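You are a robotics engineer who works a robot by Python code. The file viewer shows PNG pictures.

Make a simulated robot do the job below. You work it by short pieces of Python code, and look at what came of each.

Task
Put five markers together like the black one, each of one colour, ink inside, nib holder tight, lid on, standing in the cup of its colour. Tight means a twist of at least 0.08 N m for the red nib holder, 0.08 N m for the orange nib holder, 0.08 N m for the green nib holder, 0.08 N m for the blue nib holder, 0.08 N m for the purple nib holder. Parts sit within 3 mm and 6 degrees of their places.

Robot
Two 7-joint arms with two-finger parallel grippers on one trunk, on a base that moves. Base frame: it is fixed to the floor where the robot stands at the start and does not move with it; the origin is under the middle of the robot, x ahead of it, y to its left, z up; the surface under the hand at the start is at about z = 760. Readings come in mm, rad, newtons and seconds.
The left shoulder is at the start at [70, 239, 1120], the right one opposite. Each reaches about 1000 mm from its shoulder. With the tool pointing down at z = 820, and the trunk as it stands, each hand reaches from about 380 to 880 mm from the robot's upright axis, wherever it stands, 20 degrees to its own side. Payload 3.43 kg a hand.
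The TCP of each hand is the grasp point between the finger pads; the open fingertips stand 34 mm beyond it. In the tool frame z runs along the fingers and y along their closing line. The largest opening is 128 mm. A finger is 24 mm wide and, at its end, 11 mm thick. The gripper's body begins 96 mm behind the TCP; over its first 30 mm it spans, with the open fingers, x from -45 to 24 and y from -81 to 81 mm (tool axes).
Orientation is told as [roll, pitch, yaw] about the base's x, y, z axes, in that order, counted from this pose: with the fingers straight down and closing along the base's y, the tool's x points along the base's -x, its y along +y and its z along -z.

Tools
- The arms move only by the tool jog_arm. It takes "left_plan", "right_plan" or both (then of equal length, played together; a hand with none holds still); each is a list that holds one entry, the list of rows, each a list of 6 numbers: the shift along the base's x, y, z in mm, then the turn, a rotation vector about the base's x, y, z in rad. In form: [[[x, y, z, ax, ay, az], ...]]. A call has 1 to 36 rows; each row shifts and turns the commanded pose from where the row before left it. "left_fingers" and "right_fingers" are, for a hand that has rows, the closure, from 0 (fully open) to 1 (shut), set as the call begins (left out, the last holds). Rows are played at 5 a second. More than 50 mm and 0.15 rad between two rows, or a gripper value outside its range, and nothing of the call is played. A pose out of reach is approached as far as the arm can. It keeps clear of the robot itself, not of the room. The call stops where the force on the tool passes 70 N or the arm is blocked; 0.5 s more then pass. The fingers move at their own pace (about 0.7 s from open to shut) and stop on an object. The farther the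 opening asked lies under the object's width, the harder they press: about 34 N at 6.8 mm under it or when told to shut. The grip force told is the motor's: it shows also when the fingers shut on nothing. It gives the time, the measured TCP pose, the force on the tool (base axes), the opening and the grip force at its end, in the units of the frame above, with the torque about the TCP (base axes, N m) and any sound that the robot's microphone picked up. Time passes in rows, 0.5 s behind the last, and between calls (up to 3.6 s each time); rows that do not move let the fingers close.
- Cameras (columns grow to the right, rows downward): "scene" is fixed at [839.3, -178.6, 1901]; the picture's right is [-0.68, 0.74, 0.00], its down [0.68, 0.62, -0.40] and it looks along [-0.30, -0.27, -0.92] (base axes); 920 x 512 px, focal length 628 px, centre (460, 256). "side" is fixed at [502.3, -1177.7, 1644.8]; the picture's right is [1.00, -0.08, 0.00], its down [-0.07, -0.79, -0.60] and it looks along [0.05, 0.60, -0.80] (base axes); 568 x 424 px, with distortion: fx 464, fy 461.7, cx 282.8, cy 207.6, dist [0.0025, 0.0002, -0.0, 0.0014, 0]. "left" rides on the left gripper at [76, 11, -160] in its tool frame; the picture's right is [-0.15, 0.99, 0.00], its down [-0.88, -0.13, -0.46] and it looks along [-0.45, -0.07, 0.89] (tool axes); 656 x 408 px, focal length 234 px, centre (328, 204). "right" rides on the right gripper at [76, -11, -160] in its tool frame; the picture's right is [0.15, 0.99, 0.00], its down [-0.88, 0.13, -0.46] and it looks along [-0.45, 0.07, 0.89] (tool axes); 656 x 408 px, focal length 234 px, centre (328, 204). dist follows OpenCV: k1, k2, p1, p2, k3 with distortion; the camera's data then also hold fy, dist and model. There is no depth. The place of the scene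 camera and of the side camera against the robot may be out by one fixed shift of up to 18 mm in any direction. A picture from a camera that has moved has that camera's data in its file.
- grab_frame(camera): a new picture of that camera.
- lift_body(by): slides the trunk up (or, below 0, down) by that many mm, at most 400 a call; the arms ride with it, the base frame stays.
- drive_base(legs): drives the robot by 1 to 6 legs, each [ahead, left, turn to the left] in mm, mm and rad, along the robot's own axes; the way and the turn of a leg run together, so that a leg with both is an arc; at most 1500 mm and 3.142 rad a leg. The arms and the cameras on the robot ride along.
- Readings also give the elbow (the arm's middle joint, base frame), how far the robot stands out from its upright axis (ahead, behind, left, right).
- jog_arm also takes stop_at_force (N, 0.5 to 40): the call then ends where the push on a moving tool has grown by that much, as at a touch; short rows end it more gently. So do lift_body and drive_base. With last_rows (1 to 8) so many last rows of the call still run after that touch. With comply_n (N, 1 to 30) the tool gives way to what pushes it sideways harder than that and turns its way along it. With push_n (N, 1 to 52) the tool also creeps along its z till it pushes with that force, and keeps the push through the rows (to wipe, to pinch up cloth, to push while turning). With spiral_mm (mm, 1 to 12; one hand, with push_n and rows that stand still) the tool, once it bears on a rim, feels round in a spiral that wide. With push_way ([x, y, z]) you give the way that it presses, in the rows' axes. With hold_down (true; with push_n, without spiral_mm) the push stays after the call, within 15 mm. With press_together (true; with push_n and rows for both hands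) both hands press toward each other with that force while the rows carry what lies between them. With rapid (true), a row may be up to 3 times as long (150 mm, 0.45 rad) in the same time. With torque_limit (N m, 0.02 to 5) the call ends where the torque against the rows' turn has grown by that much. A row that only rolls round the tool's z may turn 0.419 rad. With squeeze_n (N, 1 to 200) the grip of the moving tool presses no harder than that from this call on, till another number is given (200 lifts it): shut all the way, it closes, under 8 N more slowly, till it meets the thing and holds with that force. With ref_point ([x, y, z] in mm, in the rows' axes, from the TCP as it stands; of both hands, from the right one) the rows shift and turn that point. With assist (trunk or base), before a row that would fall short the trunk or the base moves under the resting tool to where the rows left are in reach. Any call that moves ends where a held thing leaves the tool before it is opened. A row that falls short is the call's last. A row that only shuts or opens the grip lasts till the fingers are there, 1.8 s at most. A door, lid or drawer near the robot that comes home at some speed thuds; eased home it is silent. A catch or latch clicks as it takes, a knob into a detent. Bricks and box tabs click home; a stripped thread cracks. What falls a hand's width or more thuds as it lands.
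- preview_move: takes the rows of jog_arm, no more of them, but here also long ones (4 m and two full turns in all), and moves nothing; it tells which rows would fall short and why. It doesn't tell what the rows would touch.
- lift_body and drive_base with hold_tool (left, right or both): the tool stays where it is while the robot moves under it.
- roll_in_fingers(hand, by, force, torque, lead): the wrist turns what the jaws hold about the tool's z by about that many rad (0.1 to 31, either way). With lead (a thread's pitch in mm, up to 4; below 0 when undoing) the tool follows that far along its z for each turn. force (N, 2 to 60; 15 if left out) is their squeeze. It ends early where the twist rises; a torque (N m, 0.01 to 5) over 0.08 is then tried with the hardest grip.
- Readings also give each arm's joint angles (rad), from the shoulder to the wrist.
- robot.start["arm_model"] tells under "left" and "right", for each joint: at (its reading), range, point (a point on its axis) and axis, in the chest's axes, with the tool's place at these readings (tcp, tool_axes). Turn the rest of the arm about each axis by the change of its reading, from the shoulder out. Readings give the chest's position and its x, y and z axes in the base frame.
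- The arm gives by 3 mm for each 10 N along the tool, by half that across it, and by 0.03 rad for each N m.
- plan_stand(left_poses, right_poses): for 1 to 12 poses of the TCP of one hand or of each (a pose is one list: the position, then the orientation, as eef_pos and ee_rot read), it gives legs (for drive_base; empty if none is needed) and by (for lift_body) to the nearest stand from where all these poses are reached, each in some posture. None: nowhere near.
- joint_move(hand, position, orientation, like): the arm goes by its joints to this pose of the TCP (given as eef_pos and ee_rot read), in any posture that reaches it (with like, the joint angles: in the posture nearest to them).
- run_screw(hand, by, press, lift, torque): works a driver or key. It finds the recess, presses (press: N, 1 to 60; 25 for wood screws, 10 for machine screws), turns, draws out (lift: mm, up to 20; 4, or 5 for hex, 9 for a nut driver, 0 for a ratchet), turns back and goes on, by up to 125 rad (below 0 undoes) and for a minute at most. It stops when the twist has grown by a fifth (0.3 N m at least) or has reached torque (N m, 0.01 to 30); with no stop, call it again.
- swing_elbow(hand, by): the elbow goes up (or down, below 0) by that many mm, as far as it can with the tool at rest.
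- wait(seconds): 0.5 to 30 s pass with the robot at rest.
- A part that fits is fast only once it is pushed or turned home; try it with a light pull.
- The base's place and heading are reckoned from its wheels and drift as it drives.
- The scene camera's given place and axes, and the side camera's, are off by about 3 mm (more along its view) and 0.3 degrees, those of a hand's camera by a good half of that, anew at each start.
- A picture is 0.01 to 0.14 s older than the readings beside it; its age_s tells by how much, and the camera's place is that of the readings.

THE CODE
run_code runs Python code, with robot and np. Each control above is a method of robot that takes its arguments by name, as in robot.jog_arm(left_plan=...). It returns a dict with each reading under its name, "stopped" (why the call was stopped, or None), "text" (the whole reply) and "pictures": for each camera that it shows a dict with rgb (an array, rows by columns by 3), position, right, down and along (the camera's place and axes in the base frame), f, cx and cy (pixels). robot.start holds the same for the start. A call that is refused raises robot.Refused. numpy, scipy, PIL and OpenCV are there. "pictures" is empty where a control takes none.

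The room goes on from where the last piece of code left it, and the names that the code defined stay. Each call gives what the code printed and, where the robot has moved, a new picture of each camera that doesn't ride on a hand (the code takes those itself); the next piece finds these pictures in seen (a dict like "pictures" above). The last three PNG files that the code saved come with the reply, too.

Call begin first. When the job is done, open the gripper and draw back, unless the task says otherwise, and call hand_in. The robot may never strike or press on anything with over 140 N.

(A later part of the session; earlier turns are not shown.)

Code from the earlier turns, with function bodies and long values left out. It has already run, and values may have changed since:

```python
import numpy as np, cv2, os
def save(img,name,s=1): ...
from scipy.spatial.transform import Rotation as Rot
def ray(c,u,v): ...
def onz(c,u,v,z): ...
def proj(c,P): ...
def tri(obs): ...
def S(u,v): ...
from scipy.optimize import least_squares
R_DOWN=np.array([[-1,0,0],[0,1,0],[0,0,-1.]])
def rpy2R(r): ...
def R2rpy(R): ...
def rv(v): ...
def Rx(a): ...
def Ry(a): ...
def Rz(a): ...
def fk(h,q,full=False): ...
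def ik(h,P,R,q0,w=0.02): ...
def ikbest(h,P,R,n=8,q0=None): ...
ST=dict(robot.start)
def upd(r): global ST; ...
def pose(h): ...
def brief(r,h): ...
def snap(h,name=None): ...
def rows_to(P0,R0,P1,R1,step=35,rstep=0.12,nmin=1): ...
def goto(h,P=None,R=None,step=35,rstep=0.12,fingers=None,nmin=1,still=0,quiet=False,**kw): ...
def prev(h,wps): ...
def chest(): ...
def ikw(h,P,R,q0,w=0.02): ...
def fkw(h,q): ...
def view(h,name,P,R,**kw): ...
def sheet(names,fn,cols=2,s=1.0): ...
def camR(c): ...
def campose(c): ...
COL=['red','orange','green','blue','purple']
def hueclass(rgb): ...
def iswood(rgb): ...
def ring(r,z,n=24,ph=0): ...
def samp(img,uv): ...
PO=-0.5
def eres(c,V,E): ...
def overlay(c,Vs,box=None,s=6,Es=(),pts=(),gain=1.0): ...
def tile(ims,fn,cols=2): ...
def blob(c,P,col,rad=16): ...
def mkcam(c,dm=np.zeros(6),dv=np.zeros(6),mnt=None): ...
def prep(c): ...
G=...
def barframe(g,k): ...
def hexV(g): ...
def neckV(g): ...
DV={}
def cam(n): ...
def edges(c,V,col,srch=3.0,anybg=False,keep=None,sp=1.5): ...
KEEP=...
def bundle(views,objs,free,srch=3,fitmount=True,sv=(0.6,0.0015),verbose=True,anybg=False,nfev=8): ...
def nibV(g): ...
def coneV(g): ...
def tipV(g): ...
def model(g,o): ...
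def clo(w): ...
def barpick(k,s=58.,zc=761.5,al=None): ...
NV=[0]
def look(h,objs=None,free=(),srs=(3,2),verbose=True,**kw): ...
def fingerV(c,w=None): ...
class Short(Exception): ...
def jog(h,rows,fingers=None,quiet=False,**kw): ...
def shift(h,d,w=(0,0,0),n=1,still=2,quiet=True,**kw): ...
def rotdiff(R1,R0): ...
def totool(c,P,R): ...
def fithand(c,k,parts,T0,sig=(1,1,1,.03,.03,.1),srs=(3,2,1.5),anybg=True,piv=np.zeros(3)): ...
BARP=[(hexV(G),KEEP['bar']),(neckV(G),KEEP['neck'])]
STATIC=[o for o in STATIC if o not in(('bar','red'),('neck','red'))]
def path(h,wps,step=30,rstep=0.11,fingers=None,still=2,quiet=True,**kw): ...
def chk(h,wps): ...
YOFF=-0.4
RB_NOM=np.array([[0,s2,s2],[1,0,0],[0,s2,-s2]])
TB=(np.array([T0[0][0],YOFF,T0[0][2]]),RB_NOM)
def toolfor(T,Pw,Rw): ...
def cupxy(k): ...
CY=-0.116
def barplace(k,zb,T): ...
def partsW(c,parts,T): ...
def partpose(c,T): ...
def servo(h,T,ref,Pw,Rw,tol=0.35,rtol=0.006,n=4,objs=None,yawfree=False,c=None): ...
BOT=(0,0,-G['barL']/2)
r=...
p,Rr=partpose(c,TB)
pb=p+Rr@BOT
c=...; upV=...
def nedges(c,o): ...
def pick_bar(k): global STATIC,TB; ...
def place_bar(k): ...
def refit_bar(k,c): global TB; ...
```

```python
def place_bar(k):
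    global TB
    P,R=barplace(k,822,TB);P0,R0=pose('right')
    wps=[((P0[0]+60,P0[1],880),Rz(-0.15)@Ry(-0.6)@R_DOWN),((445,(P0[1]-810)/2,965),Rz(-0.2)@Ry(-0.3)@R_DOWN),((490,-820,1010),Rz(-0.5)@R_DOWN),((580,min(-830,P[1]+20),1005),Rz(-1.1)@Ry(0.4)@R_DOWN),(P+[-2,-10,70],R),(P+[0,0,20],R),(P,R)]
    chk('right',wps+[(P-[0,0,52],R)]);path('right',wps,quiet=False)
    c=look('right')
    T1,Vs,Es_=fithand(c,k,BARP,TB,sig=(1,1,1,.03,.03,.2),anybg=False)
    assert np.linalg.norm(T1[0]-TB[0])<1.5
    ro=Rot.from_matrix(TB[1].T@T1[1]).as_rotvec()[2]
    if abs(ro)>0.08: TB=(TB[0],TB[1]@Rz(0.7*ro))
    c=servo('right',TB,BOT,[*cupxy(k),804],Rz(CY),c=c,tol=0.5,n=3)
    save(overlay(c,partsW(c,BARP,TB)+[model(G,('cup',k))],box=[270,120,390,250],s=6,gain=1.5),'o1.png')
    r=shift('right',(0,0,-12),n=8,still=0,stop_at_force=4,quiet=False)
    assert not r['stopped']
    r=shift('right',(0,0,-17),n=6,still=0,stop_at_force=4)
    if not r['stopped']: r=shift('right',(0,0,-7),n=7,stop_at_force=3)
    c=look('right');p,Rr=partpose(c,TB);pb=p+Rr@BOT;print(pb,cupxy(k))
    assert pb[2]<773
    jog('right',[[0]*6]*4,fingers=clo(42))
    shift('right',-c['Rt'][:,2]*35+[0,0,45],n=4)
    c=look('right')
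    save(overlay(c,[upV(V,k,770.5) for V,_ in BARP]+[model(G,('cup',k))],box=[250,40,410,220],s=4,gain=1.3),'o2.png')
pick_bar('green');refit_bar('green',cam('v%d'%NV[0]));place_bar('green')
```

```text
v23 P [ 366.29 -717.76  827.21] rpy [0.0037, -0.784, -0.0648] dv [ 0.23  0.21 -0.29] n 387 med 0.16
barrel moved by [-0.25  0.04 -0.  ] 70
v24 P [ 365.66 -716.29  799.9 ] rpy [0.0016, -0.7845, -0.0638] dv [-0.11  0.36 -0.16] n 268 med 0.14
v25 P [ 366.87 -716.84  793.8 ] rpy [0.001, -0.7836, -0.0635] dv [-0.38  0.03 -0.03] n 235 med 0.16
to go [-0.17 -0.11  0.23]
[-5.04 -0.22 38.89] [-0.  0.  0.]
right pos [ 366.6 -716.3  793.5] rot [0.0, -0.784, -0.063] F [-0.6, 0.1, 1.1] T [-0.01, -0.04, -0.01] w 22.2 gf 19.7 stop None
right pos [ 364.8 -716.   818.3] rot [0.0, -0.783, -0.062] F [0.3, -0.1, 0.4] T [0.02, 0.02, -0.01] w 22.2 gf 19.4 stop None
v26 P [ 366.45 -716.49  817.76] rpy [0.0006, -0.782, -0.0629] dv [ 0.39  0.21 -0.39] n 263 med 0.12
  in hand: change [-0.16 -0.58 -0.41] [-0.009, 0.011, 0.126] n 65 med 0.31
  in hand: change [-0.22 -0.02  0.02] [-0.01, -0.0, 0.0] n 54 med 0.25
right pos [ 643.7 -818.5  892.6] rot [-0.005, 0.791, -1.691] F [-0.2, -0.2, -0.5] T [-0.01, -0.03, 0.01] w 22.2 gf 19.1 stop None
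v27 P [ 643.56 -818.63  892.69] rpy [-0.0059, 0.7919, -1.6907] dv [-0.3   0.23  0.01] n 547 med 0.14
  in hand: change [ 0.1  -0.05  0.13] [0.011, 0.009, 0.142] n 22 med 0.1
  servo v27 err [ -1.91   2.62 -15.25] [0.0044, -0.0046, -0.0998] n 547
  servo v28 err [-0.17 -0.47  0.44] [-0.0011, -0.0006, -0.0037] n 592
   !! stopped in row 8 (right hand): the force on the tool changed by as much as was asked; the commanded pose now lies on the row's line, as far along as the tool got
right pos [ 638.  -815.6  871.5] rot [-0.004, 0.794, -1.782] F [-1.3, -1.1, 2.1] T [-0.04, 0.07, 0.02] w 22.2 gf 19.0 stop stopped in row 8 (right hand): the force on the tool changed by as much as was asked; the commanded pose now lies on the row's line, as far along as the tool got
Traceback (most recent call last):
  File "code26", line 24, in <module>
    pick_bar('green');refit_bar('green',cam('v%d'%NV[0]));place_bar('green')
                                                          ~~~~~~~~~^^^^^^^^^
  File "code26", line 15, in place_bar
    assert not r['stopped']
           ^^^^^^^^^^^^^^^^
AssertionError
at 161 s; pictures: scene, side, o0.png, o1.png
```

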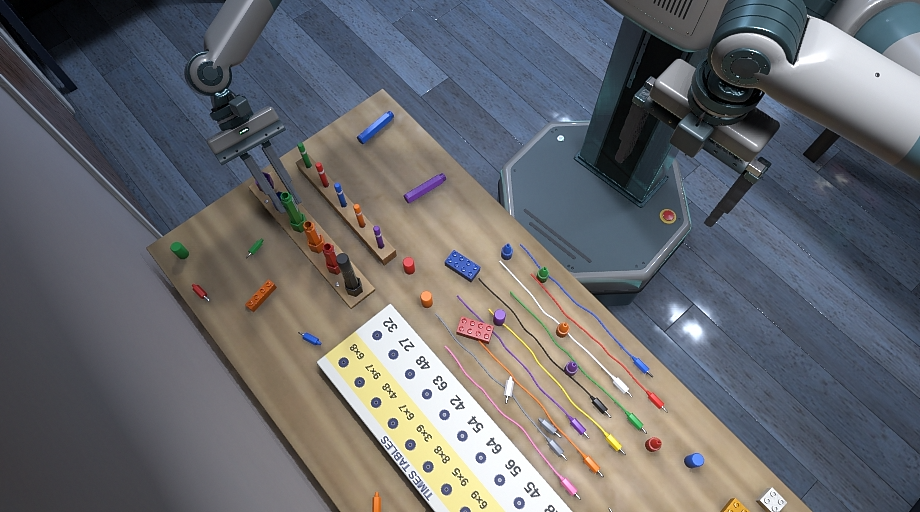

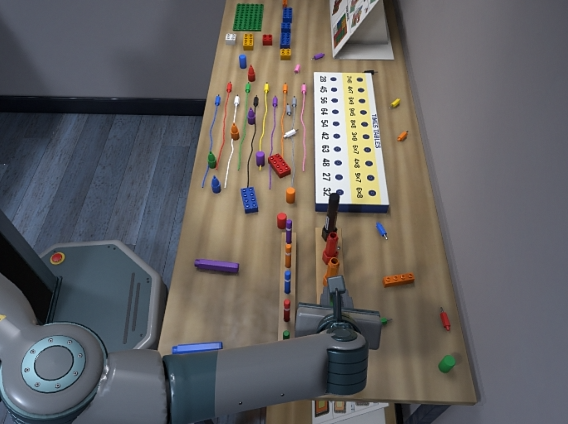

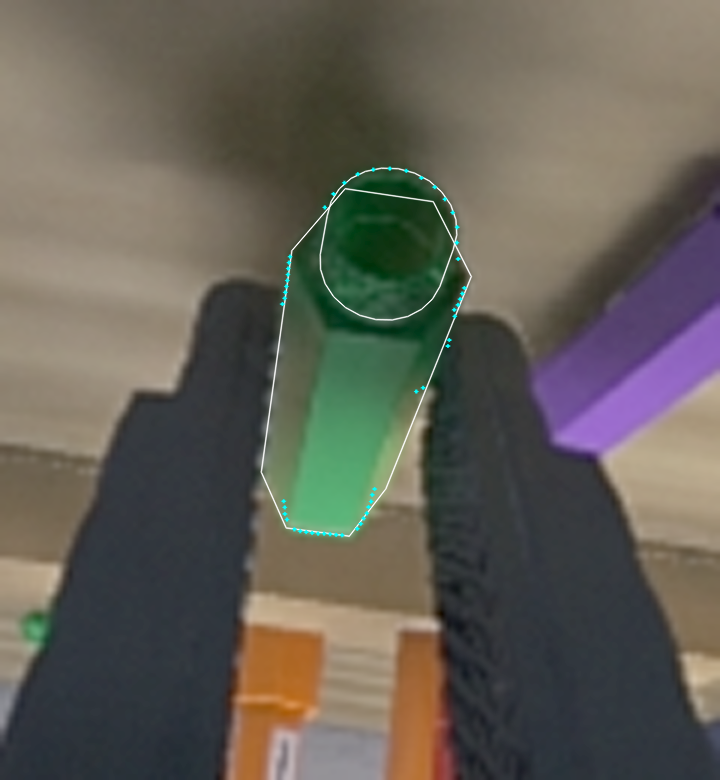

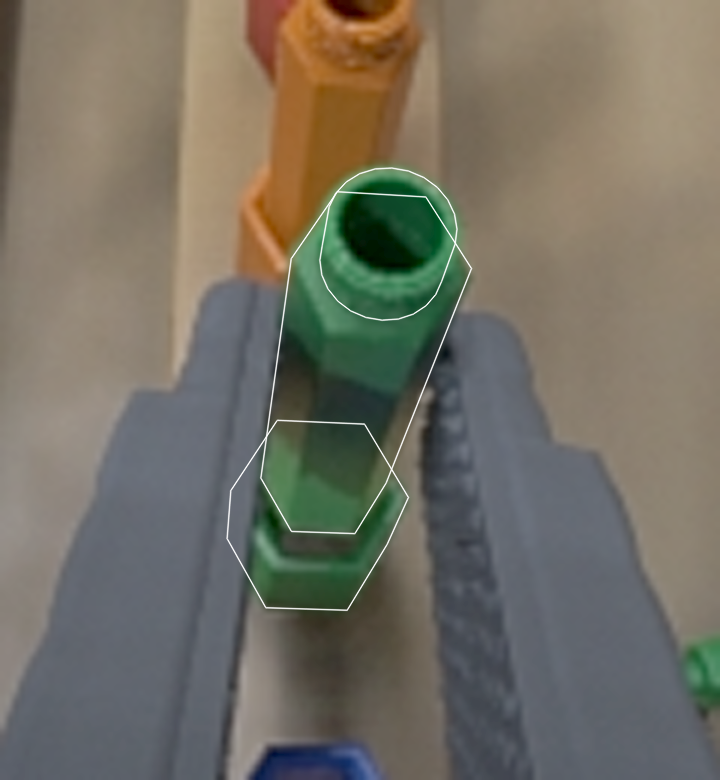

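```python
def seat_bar(k,c=None):
    c=servo('right',TB,BOT,[*cupxy(k),804],Rz(CY),c=c,tol=0.5,n=3)
    save(overlay(c,partsW(c,BARP,TB)+[model(G,('cup',k))],box=[270,120,390,250],s=6,gain=1.5),'o1.png')
    r=shift('right',(0,0,-12),n=8,still=0,stop_at_force=4,quiet=False)
    assert not r['stopped']
    r=shift('right',(0,0,-17),n=6,still=0,stop_at_force=4)
    if not r['stopped']: r=shift('right',(0,0,-7),n=7,stop_at_force=3)
    c=look('right');p,Rr=partpose(c,TB);pb=p+Rr@BOT;print(pb,cupxy(k))
    assert pb[2]<773
    jog('right',[[0]*6]*4,fingers=clo(42))
    shift('right',-c['Rt'][:,2]*35+[0,0,45],n=4)
    c=look('right')
    save(overlay(c,[upV(V,k,770.5) for V,_ in BARP]+[model(G,('cup',k))],box=[250,40,410,220],s=4,gain=1.3),'o2.png')
def place_bar(k):
    P,R=barplace(k,822,TB);P0,R0=pose('right')
    wps=[((P0[0]+60,P0[1],880),Rz(-0.15)@Ry(-0.6)@R_DOWN),((445,(P0[1]-810)/2,965),Rz(-0.2)@Ry(-0.3)@R_DOWN),((490,-820,1010),Rz(-0.5)@R_DOWN),((580,min(-830,P[1]+20),1005),Rz(-1.1)@Ry(0.4)@R_DOWN),(P+[-2,-10,70],R),(P+[0,0,20],R),(P,R)]
    chk('right',wps+[(P-[0,0,52],R)]);path('right',wps,quiet=False)
    c=look('right')
    T1,Vs,Es_=fithand(c,k,BARP,TB,sig=(1,1,1,.03,.03,.01),anybg=False)
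    assert np.linalg.norm(T1[0]-TB[0])<1.5
    seat_bar(k,c)
TB=(TB[0],TB[1]@Rz(-0.7*0.142))
shift('right',(0,0,8),n=2)
seat_bar('green')
```

```text
servo v29 err [ 0.54 -0.43 -0.68] [-0.0001, -0.0011, 0.0946] n 593
  servo v30 err [ 0.03  0.5  -0.15] [-0.0003, -0.0, 0.0041] n 588
  servo v31 err [-0.23  0.37  0.09] [-0.0002, -0.0005, 0.0044] n 586
right pos [ 642.3 -816.2  867.2] rot [-0.003, 0.797, -1.691] F [-0.1, -1.3, 0.4] T [-0.1, 0.02, -0.01] w 22.2 gf 18.9 stop None
   !! stopped in row 8 (right hand): the force on the tool changed by as much as was asked; the commanded pose now lies on the row's line, as far along as the tool got
right pos [ 641.1 -814.   844.2] rot [-0.003, 0.797, -1.691] F [-1.3, 0.2, 1.3] T [0.01, 0.03, 0.03] w 22.2 gf 18.8 stop stopped in row 8 (right hand): the force on the tool changed by as much as was asked; the commanded pose now lies on the row's line, as far along as the tool got
v32 P [ 641.44 -816.51  843.7 ] rpy [-0.0028, 0.798, -1.6923] dv [-0.73 -1.05 -0.14] n 607 med 0.18
[ 643.79 -792.39  770.41] [ 643.69 -792.31]
right pos [ 642.4 -814.9  843.5] rot [-0.003, 0.799, -1.693] F [-0.7, 0.1, 0.5] T [0.04, -0.02, 0.0] w 42.2 gf 0.1 stop None
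v33 P [ 640.   -841.    913.16] rpy [-0.0047, 0.7979, -1.6949] dv [ 0.17 -0.46  0.01] n 543 med 0.15
at 172 s; pictures: scene, side, o1.png, o2.png
```

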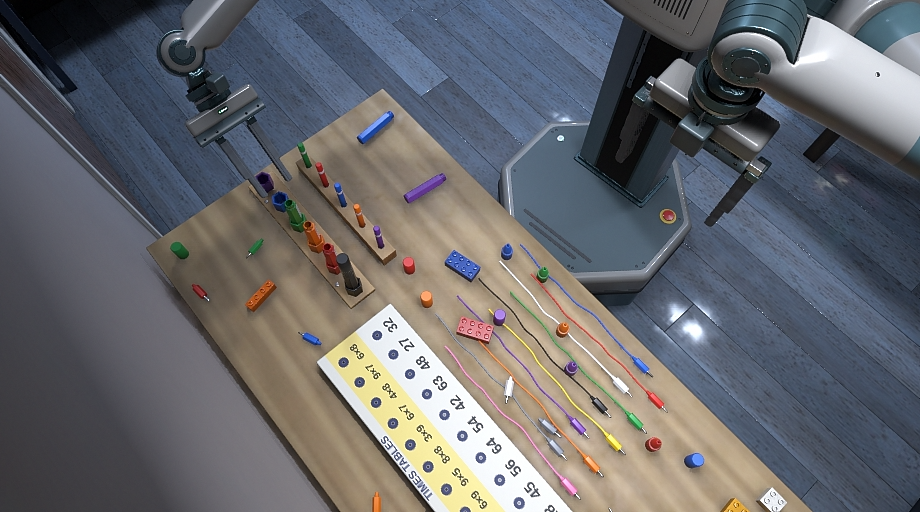

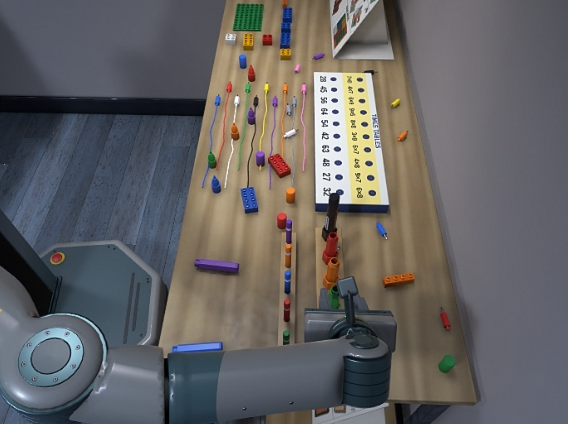

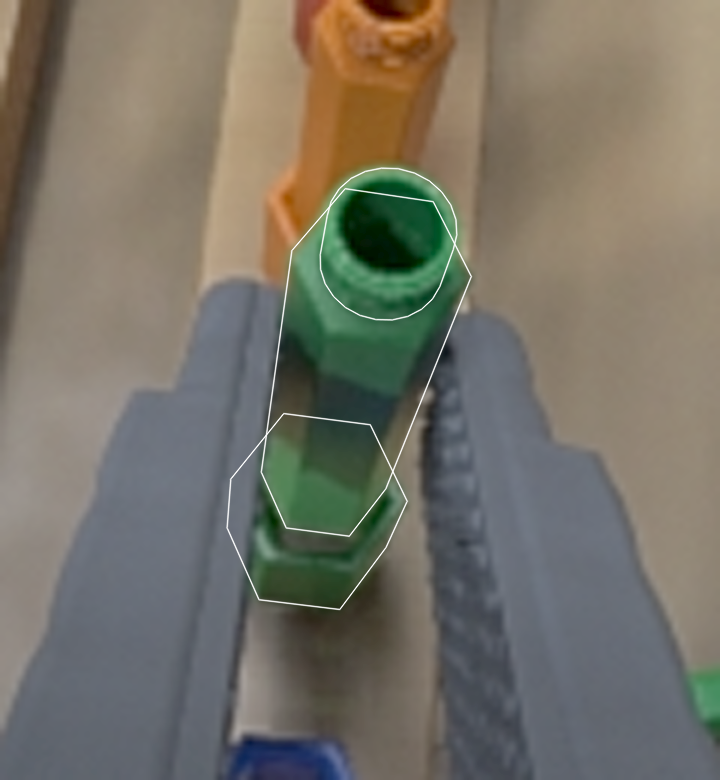

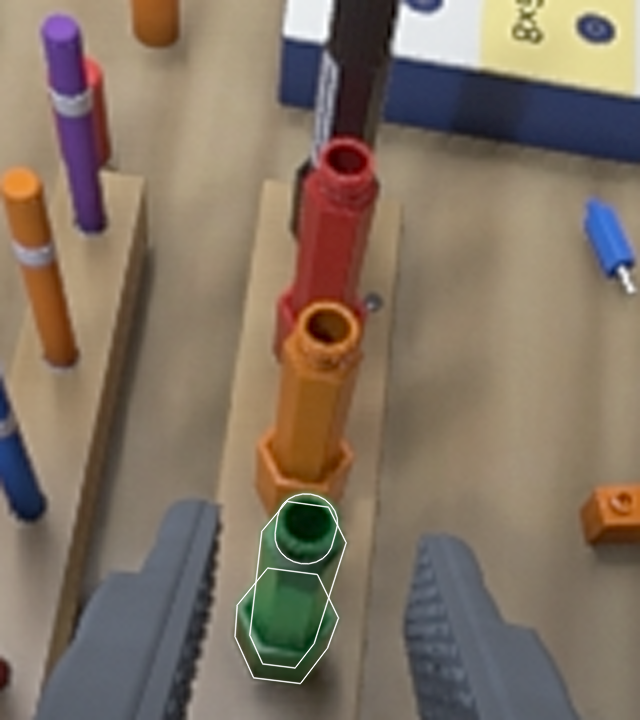

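```python
pick_bar('blue');refit_bar('blue',cam('v%d'%NV[0]));place_bar('blue')
```

```text
v34 P [ 346.69 -847.79  826.86] rpy [-0.0038, -0.7803, -0.011] dv [-0.43  0.43 -0.67] n 281 med 0.11
barrel moved by [-0.33 -0.28 -0.  ] 50
v35 P [ 349.79 -850.46  800.65] rpy [0.0062, -0.7856, -0.0093] dv [ 0.21  0.72 -0.09] n 237 med 0.13
v36 P [ 348.6  -848.74  793.58] rpy [0.0056, -0.785, -0.0095] dv [ 0.16 -0.53 -0.04] n 209 med 0.13
to go [ 0.06 -0.36  0.45]
[-5.3  -0.64 38.91] [-0.    0.01  0.  ]
right pos [ 348.1 -848.3  794.2] rot [0.002, -0.785, -0.009] F [0.8, 0.9, 0.0] T [-0.02, 0.01, 0.01] w 22.3 gf 19.2 stop None
right pos [ 349.  -850.   817.6] rot [0.002, -0.785, -0.009] F [0.5, -0.1, -0.3] T [0.02, 0.02, 0.0] w 22.3 gf 19.4 stop None
v37 P [ 348.48 -849.21  817.93] rpy [0.0032, -0.7832, -0.0074] dv [-0.72  0.66 -0.16] n 195 med 0.12
  in hand: change [-0.37 -0.25 -0.06] [-0.008, 0.014, 0.154] n 95 med 0.33
  in hand: change [-0.42  0.01 -0.13] [-0.013, 0.0, 0.0] n 80 med 0.29
right pos [ 635.  -873.1  895.8] rot [-0.002, 0.795, -1.684] F [-0.6, -0.2, 0.0] T [0.0, 0.01, 0.0] w 22.3 gf 18.9 stop None
v38 P [ 634.72 -874.35  895.23] rpy [-0.0012, 0.7944, -1.6842] dv [ 0.05 -0.67 -0.12] n 484 med 0.13
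  in hand: change [ 0.13 -0.16  0.09] [-0.003, 0.008, 0.0] n 10 med 0.15
  servo v38 err [ -0.17  -1.02 -17.61] [0.0041, -0.0018, -0.0034] n 484
  servo v39 err [-0.02  0.79  0.19] [0.0047, -0.0007, -0.003] n 524
  servo v40 err [ 0.75  0.54 -0.26] [0.005, -0.0029, 0.0039] n 544
  servo v41 err [-0.83 -1.3   0.84] [-0.0036, 0.0045, -0.0037] n 529
right pos [ 634.5 -875.   866.3] rot [0.003, 0.801, -1.681] F [-1.3, -1.5, 0.4] T [-0.08, 0.06, 0.01] w 22.3 gf 19.3 stop None
   !! stopped in row 8 (right hand): the force on the tool changed by as much as was asked; the commanded pose now lies on the row's line, as far along as the tool got
right pos [ 634.7 -874.5  843.6] rot [-0.008, 0.799, -1.685] F [-1.5, -0.9, -0.6] T [-0.03, 0.04, 0.01] w 22.3 gf 19.2 stop stopped in row 8 (right hand): the force on the tool changed by as much as was asked; the commanded pose now lies on the row's line, as far along as the tool got
v42 P [ 635.08 -876.23  843.87] rpy [-0.0075, 0.7991, -1.6854] dv [ 0.26 -1.23  0.25] n 549 med 0.16
[ 636.88 -852.46  770.36] [ 636.72 -851.99]
right pos [ 635.3 -875.   844.1] rot [-0.009, 0.801, -1.685] F [-0.6, -0.2, 0.4] T [0.04, 0.0, 0.0] w 42.1 gf 0.1 stop None
v43 P [ 631.5  -899.93  913.45] rpy [-0.008, 0.7988, -1.6858] dv [-0.12 -0.8  -0.35] n 521 med 0.16
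at 200 s; pictures: scene, side, o0.png, o1.png, o2.png
```

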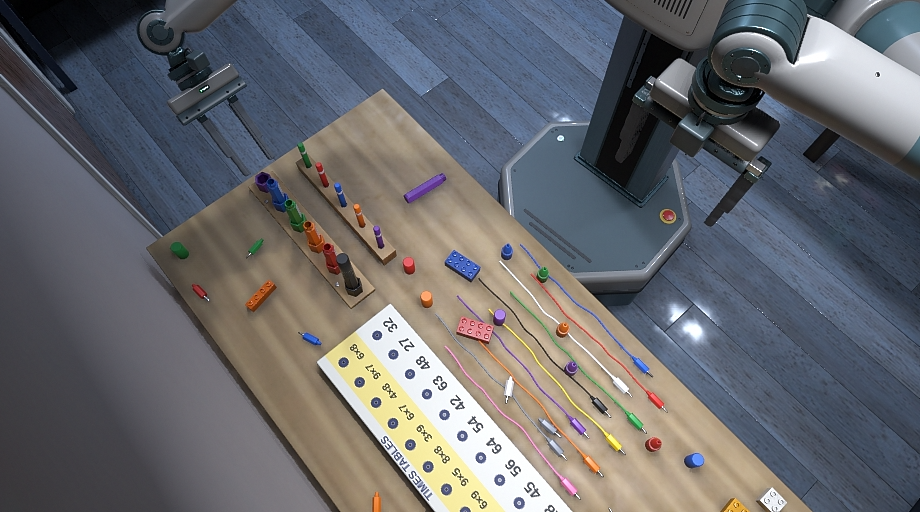

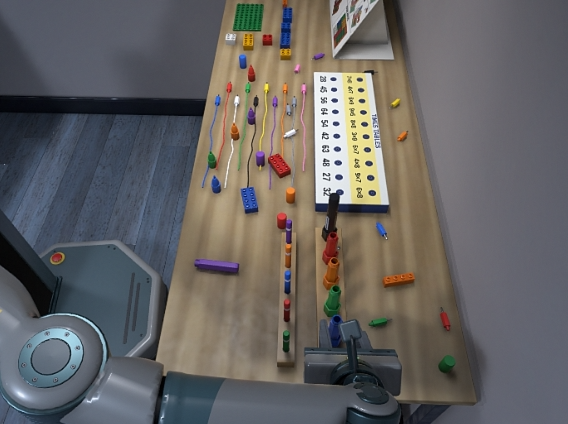

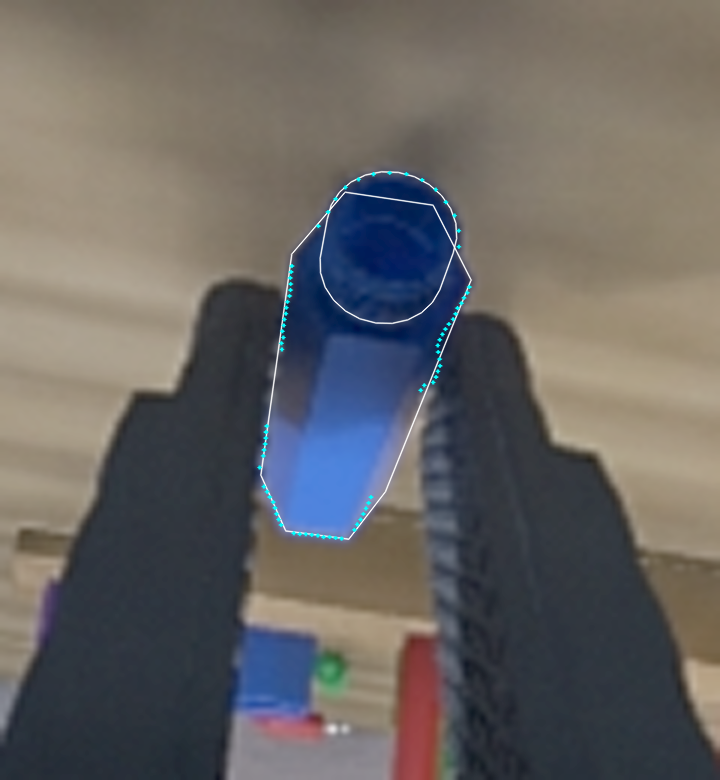

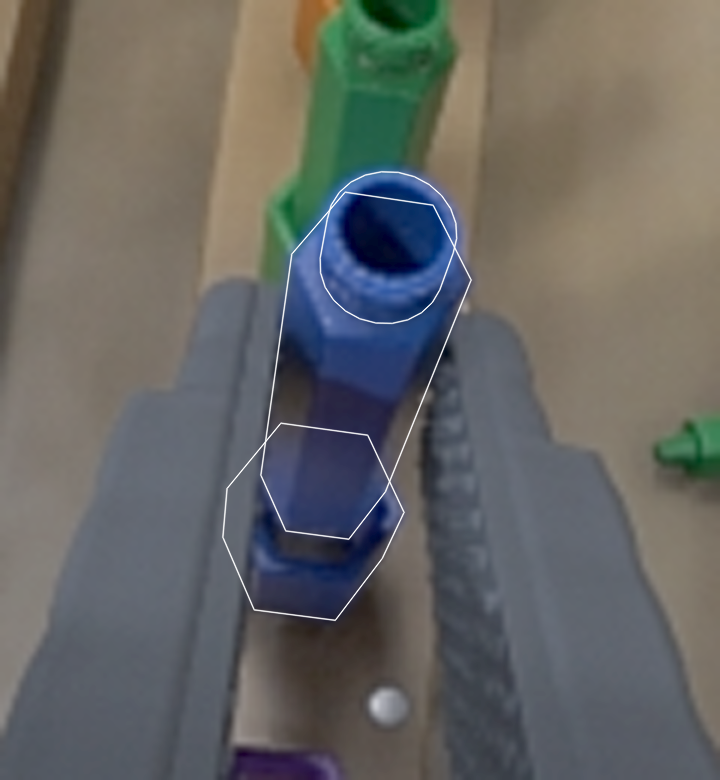

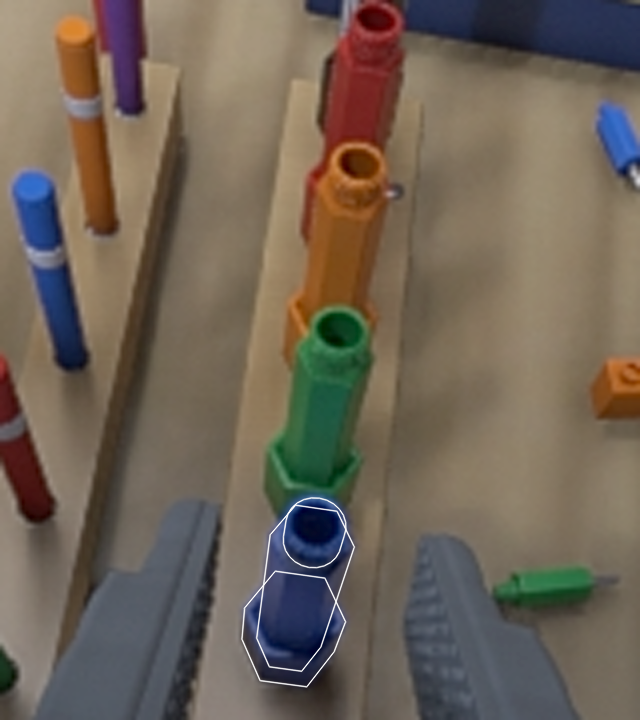

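```python
pick_bar('purple');refit_bar('purple',cam('v%d'%NV[0]))
P0,R0=pose('right')
wps=[((P0[0]+60,P0[1],880),Rz(-0.15)@Ry(-0.6)@R_DOWN),((445,(P0[1]-810)/2,965),Rz(-0.2)@Ry(-0.3)@R_DOWN),((490,-820,1010),Rz(-0.5)@R_DOWN),((540,-850,1005),Rz(-1.1)@Ry(0.4)@R_DOWN)]
chk('right',wps);path('right',wps,quiet=False)
r=upd(robot.drive_base(legs=[[90,-20,0]]));print(r['text'])
r=upd(robot.lift_body(by=-40));brief(r,'right')
```

```text
v44 P [ 386.76 -659.95  823.78] rpy [-0.0003, -0.782, -0.2209] dv [ 0.1   0.11 -0.15] n 240 med 0.14
barrel moved by [-0.05  0.45  0.  ] 74
v45 P [ 387.79 -662.87  801.42] rpy [-0.0003, -0.7829, -0.2214] dv [-0.3   0.38 -0.29] n 131 med 0.13
v46 P [ 386.53 -660.52  794.1 ] rpy [-0.0003, -0.7829, -0.2212] dv [ 0.18  1.04 -0.35] n 104 med 0.13
to go [ 0.08 -0.51 -0.07]
[-5.1  -0.46 39.35] [-0. -0. -0.]
right pos [ 386.1 -661.1  794.4] rot [-0.001, -0.784, -0.222] F [0.0, 0.3, 0.4] T [0.01, -0.01, -0.01] w 22.1 gf 20.3 stop None
right pos [ 385.3 -660.7  818.1] rot [-0.001, -0.784, -0.222] F [0.1, 0.6, -1.1] T [0.0, 0.03, -0.02] w 22.1 gf 19.5 stop None
v47 P [ 386.16 -661.46  817.82] rpy [0.0021, -0.7825, -0.2221] dv [-0.25  0.54 -0.36] n 125 med 0.12
  in hand: change [-0.55 -0.09 -0.54] [-0.009, -0.003, 0.077] n 64 med 0.2
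  in hand: change [-0.65 -0.02 -0.14] [-0.01, -0.0, 0.0] n 62 med 0.26
right pos [ 540.8 -851.6 1007.1] rot [0.007, 0.396, -1.097] F [-0.3, -0.4, 1.0] T [0.0, 0.01, 0.0] w 22.1 gf 20.1 stop None
t: 217.9
left_eef_pos: [449.3, -275.1, 1223.4]
left_ee_rot: [0.001, -0.001, -0.004]
left_wrist_force: [0.0, 0.4, -0.1]
left_wrist_torque: [0.01, -0.03, -0.07]
left_grip_width: 127.8
left_gripper_force: 0.1
left_joint angles: [2.023, 0.859, -1.473, 2.054, -1.096, 1.81, -1.873]
left_elbow: [322.4, 28.8, 1365.4]
right_eef_pos: [627.8, -871.0, 1006.8]
right_ee_rot: [0.004, 0.393, -1.099]
right_wrist_force: [-0.1, -0.1, -0.7]
right_wrist_torque: [0.02, 0.03, -0.02]
right_grip_width: 22.1
right_gripper_force: 19.9
right_joint angles: [1.667, 0.867, -1.754, 1.312, 2.054, -1.497, 1.497]
right_elbow: [348.6, -1064.0, 1254.1]
trunk travel left (down, up): [-711.0, 229.0]
robot x, y, heading: [-21.1, -514.1, -0.002]
stands out: [749.0, 299.0, 614.0, 621.0]
chest position: [-18.4, -516.2, 1230.3]
chest axes: [[1.0, -0.0032, -0.0034], [0.0032, 1.0, 0.0003], [0.0034, -0.0003, 1.0]]
right pos [ 629.6 -870.   964.9] rot [0.002, 0.395, -1.099] F [0.4, -0.1, -1.0] T [0.0, 0.0, -0.02] w 22.1 gf 19.9 stop None
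at 219 s; pictures: scene, side, o1.png, o0.png
```

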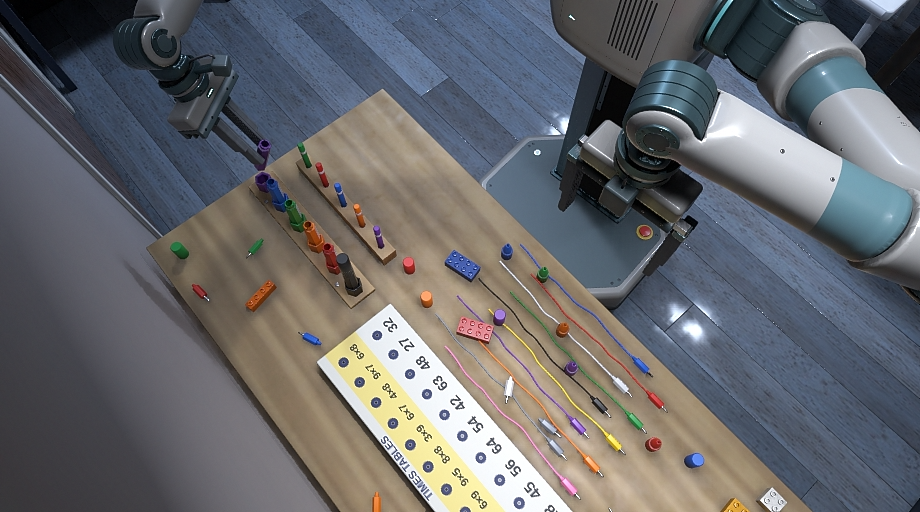

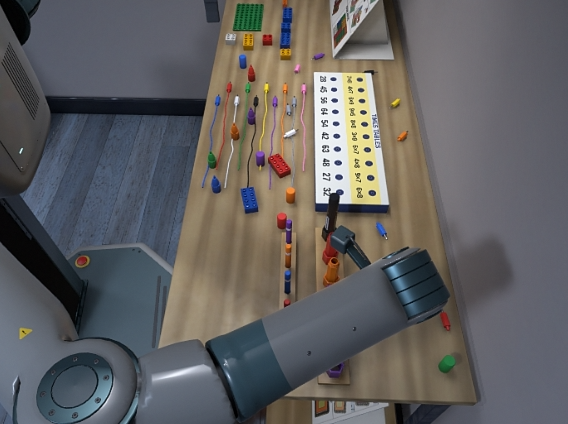

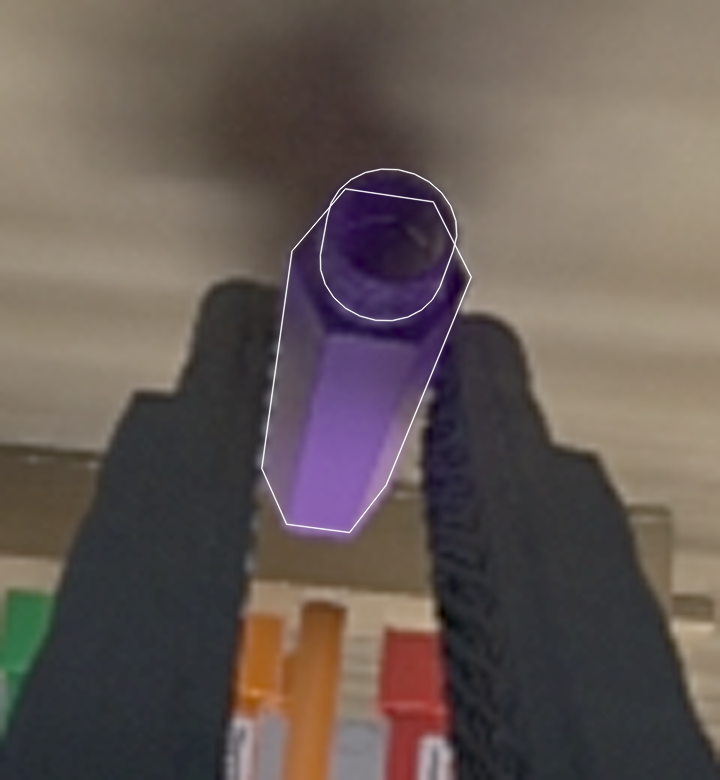

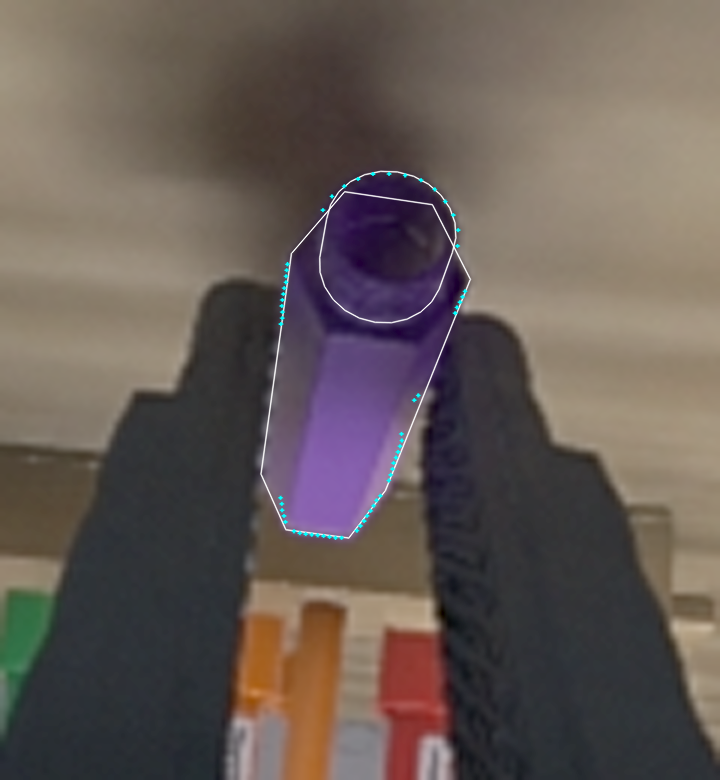

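```python
def register(cs):
    """shift the map so that it fits the readings of these views (after a drive)"""
    global CY
    yaw=np.mean([DV[c['name']][5] for c in cs]);Pm=np.mean([c['P'] for c in cs],0);d=np.mean([DV[c['name']][:3] for c in cs],0)
    print('map shift',-d,'yaw',-yaw)
    for key in list(G):
        for t in('cup','ink','lid','nib','up'):
            if key.startswith(t+'x'):
                k=key[len(t)+1:];p=np.array([G[key],G[t+'y'+k],0.]);q=Rz(-yaw)@(p-Pm)+Pm-d;G[key],G[t+'y'+k]=q[:2]
    G['cupyaw']-=yaw;CY-=yaw
cs=[look('right',srs=(5,4,3,2),sv=(4,0.003))]
P,R=barplace('purple',880,TB)
chk('right',[(P,R),(P-[0,0,110],R)])
goto('right',P,R,still=2);cs.append(look('right',srs=(5,4,3,2),sv=(4,0.003)))
goto('right',P-[0,0,30],R,still=2);cs.append(look('right',srs=(5,4,3,2),sv=(4,0.003)))
goto('right',P-[0,0,58],R,still=2);cs.append(look('right',srs=(5,4,3,2),sv=(4,0.003)))
print([DV[c['name']][3:]*1000 for c in cs])
register(cs)
c=look('right')
T1,Vs,Es_=fithand(c,'purple',BARP,TB,sig=(1,1,1,.03,.03,.01),anybg=False)
assert np.linalg.norm(T1[0]-TB[0])<1.5
seat_bar('purple',c)
```

```text
v48 P [ 629.51 -871.88  965.99] rpy [0.0008, 0.3968, -1.1009] dv [-0.46 -1.04  1.03] n 270 med 0.2
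right pos [ 626.1 -934.7  955.3] rot [0.001, 0.796, -1.689] F [-0.3, 0.2, 0.1] T [-0.02, 0.0, 0.02] w 22.1 gf 19.5 stop None
v49 P [ 625.98 -936.05  954.76] rpy [0.0016, 0.7953, -1.6891] dv [-0.7  -0.71 -0.03] n 365 med 0.16
right pos [ 628.  -936.1  924.7] rot [0.002, 0.797, -1.688] F [0.4, -0.5, 0.1] T [-0.01, 0.0, 0.02] w 22.1 gf 20.0 stop None
v50 P [ 627.68 -937.16  924.72] rpy [0.0006, 0.7976, -1.6883] dv [-0.46 -0.26  0.09] n 392 med 0.15
right pos [ 627.  -938.4  894.6] rot [-0.005, 0.798, -1.682] F [-0.3, 0.2, -0.4] T [0.01, -0.01, 0.01] w 22.1 gf 19.6 stop None
v51 P [ 627.07 -938.08  894.84] rpy [-0.0027, 0.7996, -1.6825] dv [ 0.08  0.44 -0.3 ] n 396 med 0.13
[array([ 1.2 ,  1.24, -1.35]), array([-1.19,  0.36, -0.36]), array([0.51, 0.25, 0.46]), array([ 0.74, -0.83, -0.63])]
map shift [ 0.38  0.39 -0.2 ] yaw 0.0004713801156123606
v52 P [ 627.52 -937.77  894.99] rpy [-0.0033, 0.7996, -1.6824] dv [ 0.53  0.76 -0.15] n 403 med 0.13
  in hand: change [ 0.13 -0.13  0.08] [-0.002, 0.01, 0.0] n 11 med 0.11
  servo v52 err [  0.45   2.49 -17.17] [-0.0021, -0.0019, -0.0064] n 403
  servo v53 err [ 0.63 -1.24 -0.13] [-0.0014, -0.0018, 0.0024] n 417
  servo v54 err [ 0.54 -1.04 -0.05] [-0.001, -0.0017, 0.0024] n 421
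  servo v55 err [-0.79  0.    0.28] [-0.0014, -0.0017, 0.0018] n 421
right pos [ 628.2 -934.6  865.5] rot [-0.007, 0.798, -1.694] F [-1.2, -0.2, 0.3] T [-0.01, 0.07, 0.01] w 22.1 gf 19.4 stop None
   !! stopped in row 8 (right hand): the force on the tool changed by as much as was asked; the commanded pose now lies on the row's line, as far along as the tool got
right pos [ 628.2 -935.7  844.4] rot [-0.008, 0.797, -1.693] F [-1.6, -0.9, 0.6] T [0.01, 0.1, 0.01] w 22.1 gf 20.3 stop stopped in row 8 (right hand): the force on the tool changed by as much as was asked; the commanded pose now lies on the row's line, as far along as the tool got
v56 P [ 628.23 -935.97  844.18] rpy [-0.0064, 0.7981, -1.6917] dv [ 0.06  0.36 -0.11] n 445 med 0.14
[ 630.29 -911.97  770.32] [ 630.02 -911.18]
right pos [ 628.6 -935.6  844. ] rot [-0.009, 0.799, -1.693] F [-0.1, -0.9, -0.7] T [0.0, 0.01, 0.01] w 42.0 gf 0.0 stop None
v57 P [ 625.07 -960.8   914.06] rpy [-0.008, 0.7975, -1.6943] dv [-0.01 -1.43 -0.26] n 397 med 0.17
at 234 s; pictures: scene, side, o1.png, o2.png
```

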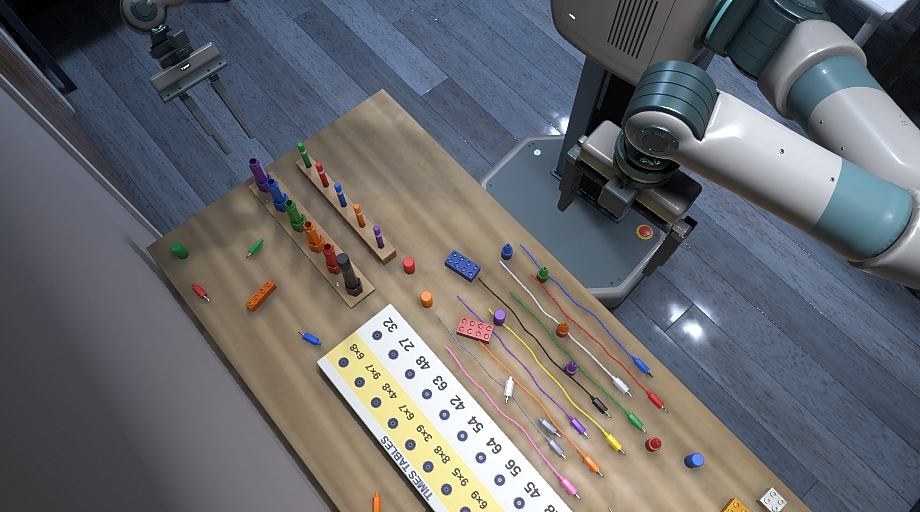

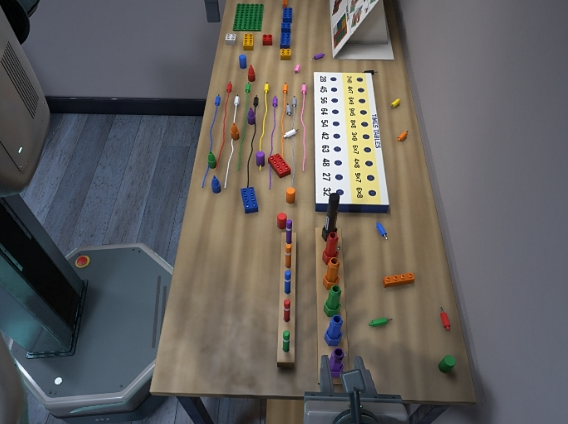

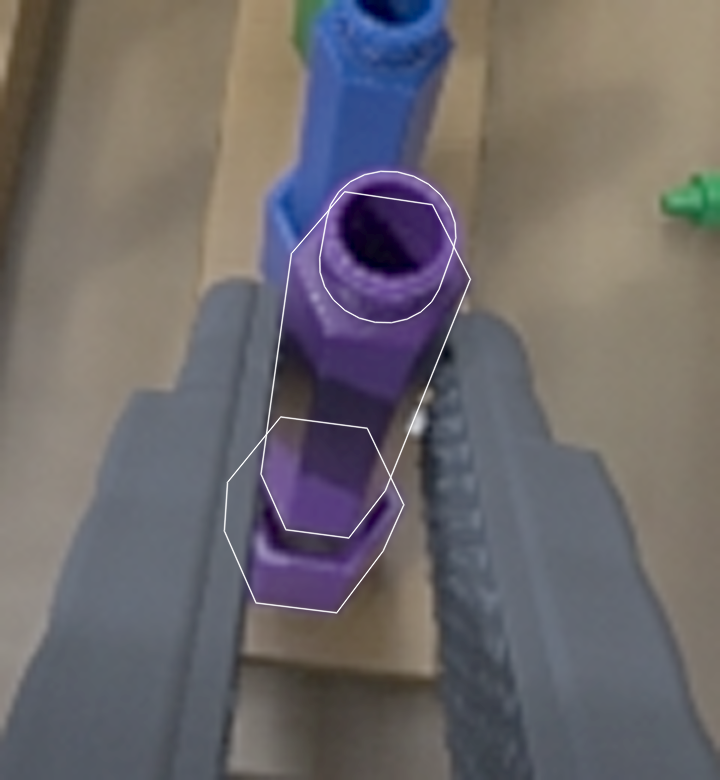

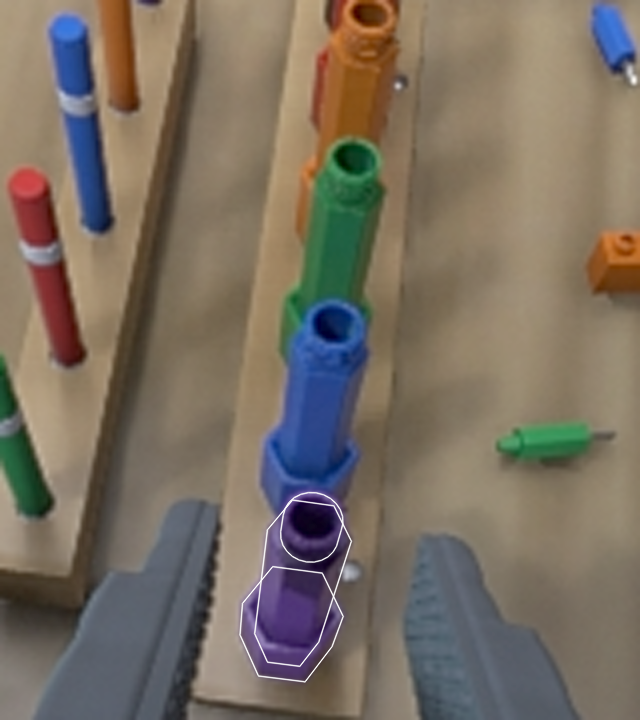

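```python
G['upz']=770.5
for k in COL: G['upx'+k],G['upy'+k]=cupxy(k)
def upframe(g,k):
    """origin at the neck's top, z up along the barrel"""
    Lt=g['barL']+g['neckL'];top=np.array([g['upx'+k],g['upy'+k],g['upz']+Lt]);mid=np.array([g['cupx'+k],g['cupy'+k],786.])
    z=top-mid;z/=np.linalg.norm(z);return top,rv(np.cross([0,0,1],z))@Rz(CY)
model1=model
def model(g,o):
    t,k=o
    if t in('up','upneck'):
        P,R=upframe(g,k);V=(hexV(g)[6:] if t=='up' else neckV(g))-[0,0,g['barL']/2+g['neckL']]
        if t=='up': V[:6,2]+=27
        return V@R.T+P
    return model1(g,o)
KEEP['up']=lambda I,J,T:~((I<6)&(J<6));KEEP['upneck']=KEEP['neck']
UPO=[(t,k) for t in('up','upneck') for k in COL]
RD=Rz(CY)@R_DOWN
vs=[]
for P,R in [((620,-880,970),Rz(-1.6)@Ry(0.3)@R_DOWN),((640,-770,965),Rz(-1.0)@R_DOWN),((650,-850,950),RD),((640,-760,960),Rz(0.9)@R_DOWN),((650,-730,965),RD)]:
    goto('right',P,R,still=2,quiet=True);vs.append(look('right')['name'])
fr=['upx'+k for k in COL]+['upy'+k for k in COL]+['upz']
for sr in(3,2): Es=bundle(vs+['v57'],STATIC+UPO,fr,sr,fitmount=False)
for k in COL: print(k,np.array([G['upx'+k],G['upy'+k]])-cupxy(k))
print(G['upz'])
tile([overlay(cam(n),[model(G,o) for o in UPO],s=4) for n in vs[2:3]+vs[4:]],'o.png',1)
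```

```text
v58 P [ 621.61 -882.26  969.92] rpy [0.0022, 0.3033, -1.5996] dv [0.13 0.29 0.43] n 314 med 0.18
v59 P [ 640.63 -767.95  963.95] rpy [0.0004, 0.0004, -0.9951] dv [-0.18  0.25 -0.11] n 222 med 0.15
v60 P [ 650.46 -852.08  949.28] rpy [-0.0016, -0.0003, -0.1134] dv [-0.37  0.45 -0.2 ] n 452 med 0.14
v61 P [ 636.64 -758.47  959.21] rpy [-0.0014, 0.0064, 0.8941] dv [-1.58 -0.08  0.49] n 375 med 0.19
v62 P [ 650.8  -731.05  965.56] rpy [0.0038, -0.0026, -0.1108] dv [-0.47  0.82  0.63] n 425 med 0.13
edges 3253 median abs 0.202
edges 3114 median abs 0.191
red [-0.8  -0.27]
orange [-0.37  0.24]
green [-0.06  0.34]
blue [-0.22  0.88]
purple [0.17 0.33]
772.5954827098466
at 245 s; pictures: scene, side, o.png
```

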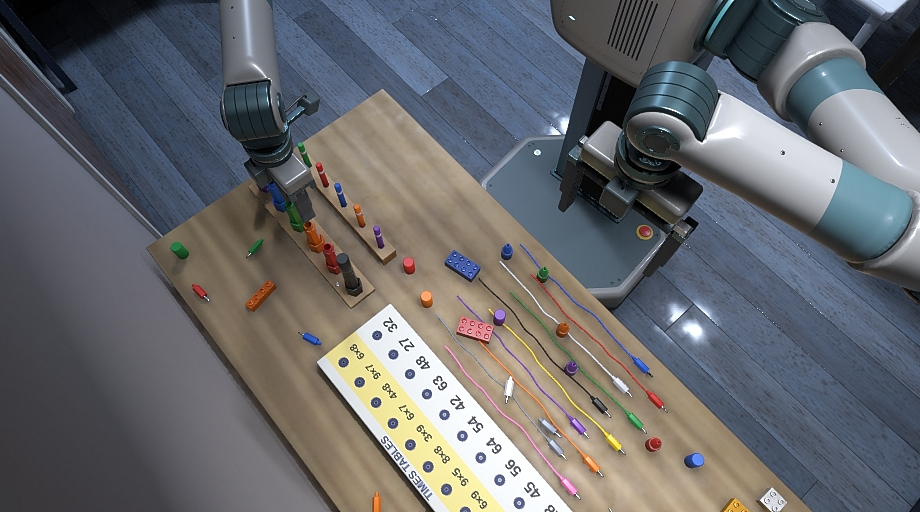

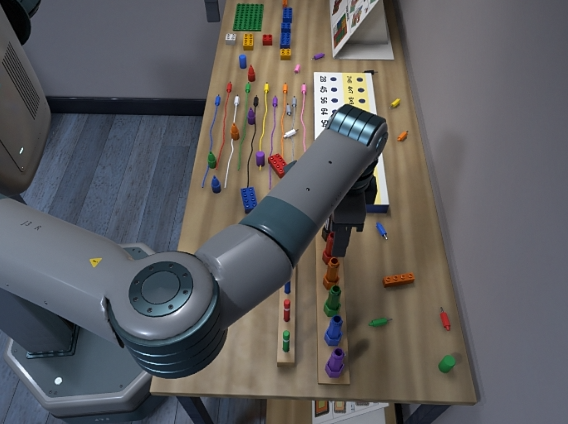

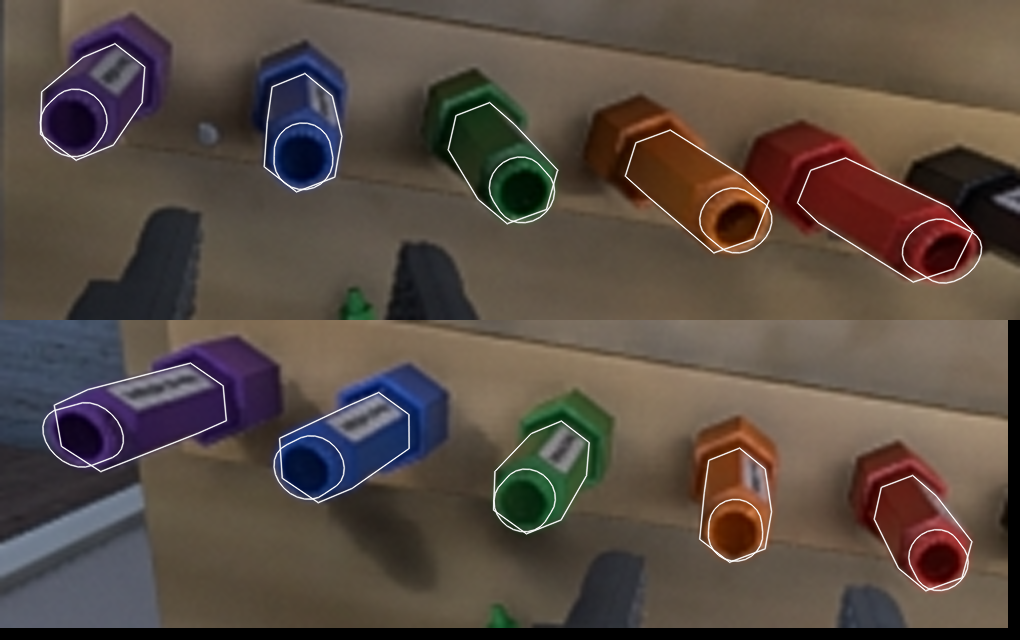

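```python
def borefit(c,P,r=6.1,it=3,zup=np.array([0,0,1.])):
    """centre of the dark bore in the picture, from the dark-to-bright step round it"""
    V=ring(r,0,36);P=np.array(P,float);off=np.zeros(2)
    for _ in range(it):
        uv=proj(c,V+P)+off;tn=np.roll(uv,-1,0)-np.roll(uv,1,0);N=np.stack([tn[:,1],-tn[:,0]],1);N/=np.linalg.norm(N,axis=1)[:,None]
        if ((uv-uv.mean(0))*N).sum()<0: N=-N
        s=np.arange(-2.5,2.01,0.2);pr=samp(c['rgb'],uv[:,None]+s[None,:,None]*N[:,None]+PO).sum(2)
        g=np.gradient(cv2.GaussianBlur(pr,(7,1),1.5),axis=1);j=g[:,2:-2].argmax(1)+2;w=np.sqrt(np.clip(g[np.arange(36),j],0,8))
        A=np.c_[N,np.ones(36)];x=least_squares(lambda x:(A@x-s[j])*w/w.mean(),np.zeros(3),loss='cauchy',f_scale=0.4).x;off+=x[:2]
    return proj(c,P)+off,x[2],np.median(np.abs(A@x-s[j]))
for k in COL:
    ob=[]
    for n in vs+['v57','v43','v33','v22','v13']:
        c=cam(n);P=np.array([G['upx'+k],G['upy'+k],866])
        uv=proj(c,P)
        if not(15<uv[0]<640 and 15<uv[1]<165): continue
        if n in('v43','v33','v22','v13'): continue
        u,dr,md=borefit(c,P)
        if md<0.35: ob.append((c,*u))
    X,rs=tri(ob);print(k,len(ob),X,X[:2]-cupxy(k),np.abs(rs).max(1))
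tile([overlay(cam(n),[ring(6.1,866)+[G['upx'+k],G['upy'+k],0] for k in ['green']]+[ring(7.7,866)+[G['upx'+k],G['upy'+k],0] for k in ['green']],s=10,gain=1.6) for n in vs+['v57']],'o.png',3)
```

```text
red 1 [ 632.3  -686.5   958.82] [-25.71 -14.19] [0.]
orange 4 [ 650.67 -732.    864.23] [-0.15  0.12] [0.1 0.1 0.1 0.1]
green 5 [ 644.04 -791.5   864.36] [0.02 0.41] [0.  0.1 0.3 0.2 0.1]
blue 5 [ 636.91 -851.17  864.49] [-0.17  0.43] [0.1 0.1 0.1 0.  0.3]
purple 2 [ 630.24 -911.06  863.92] [0.22 0.11] [0. 0.]
at 245 s; pictures: o.png
```

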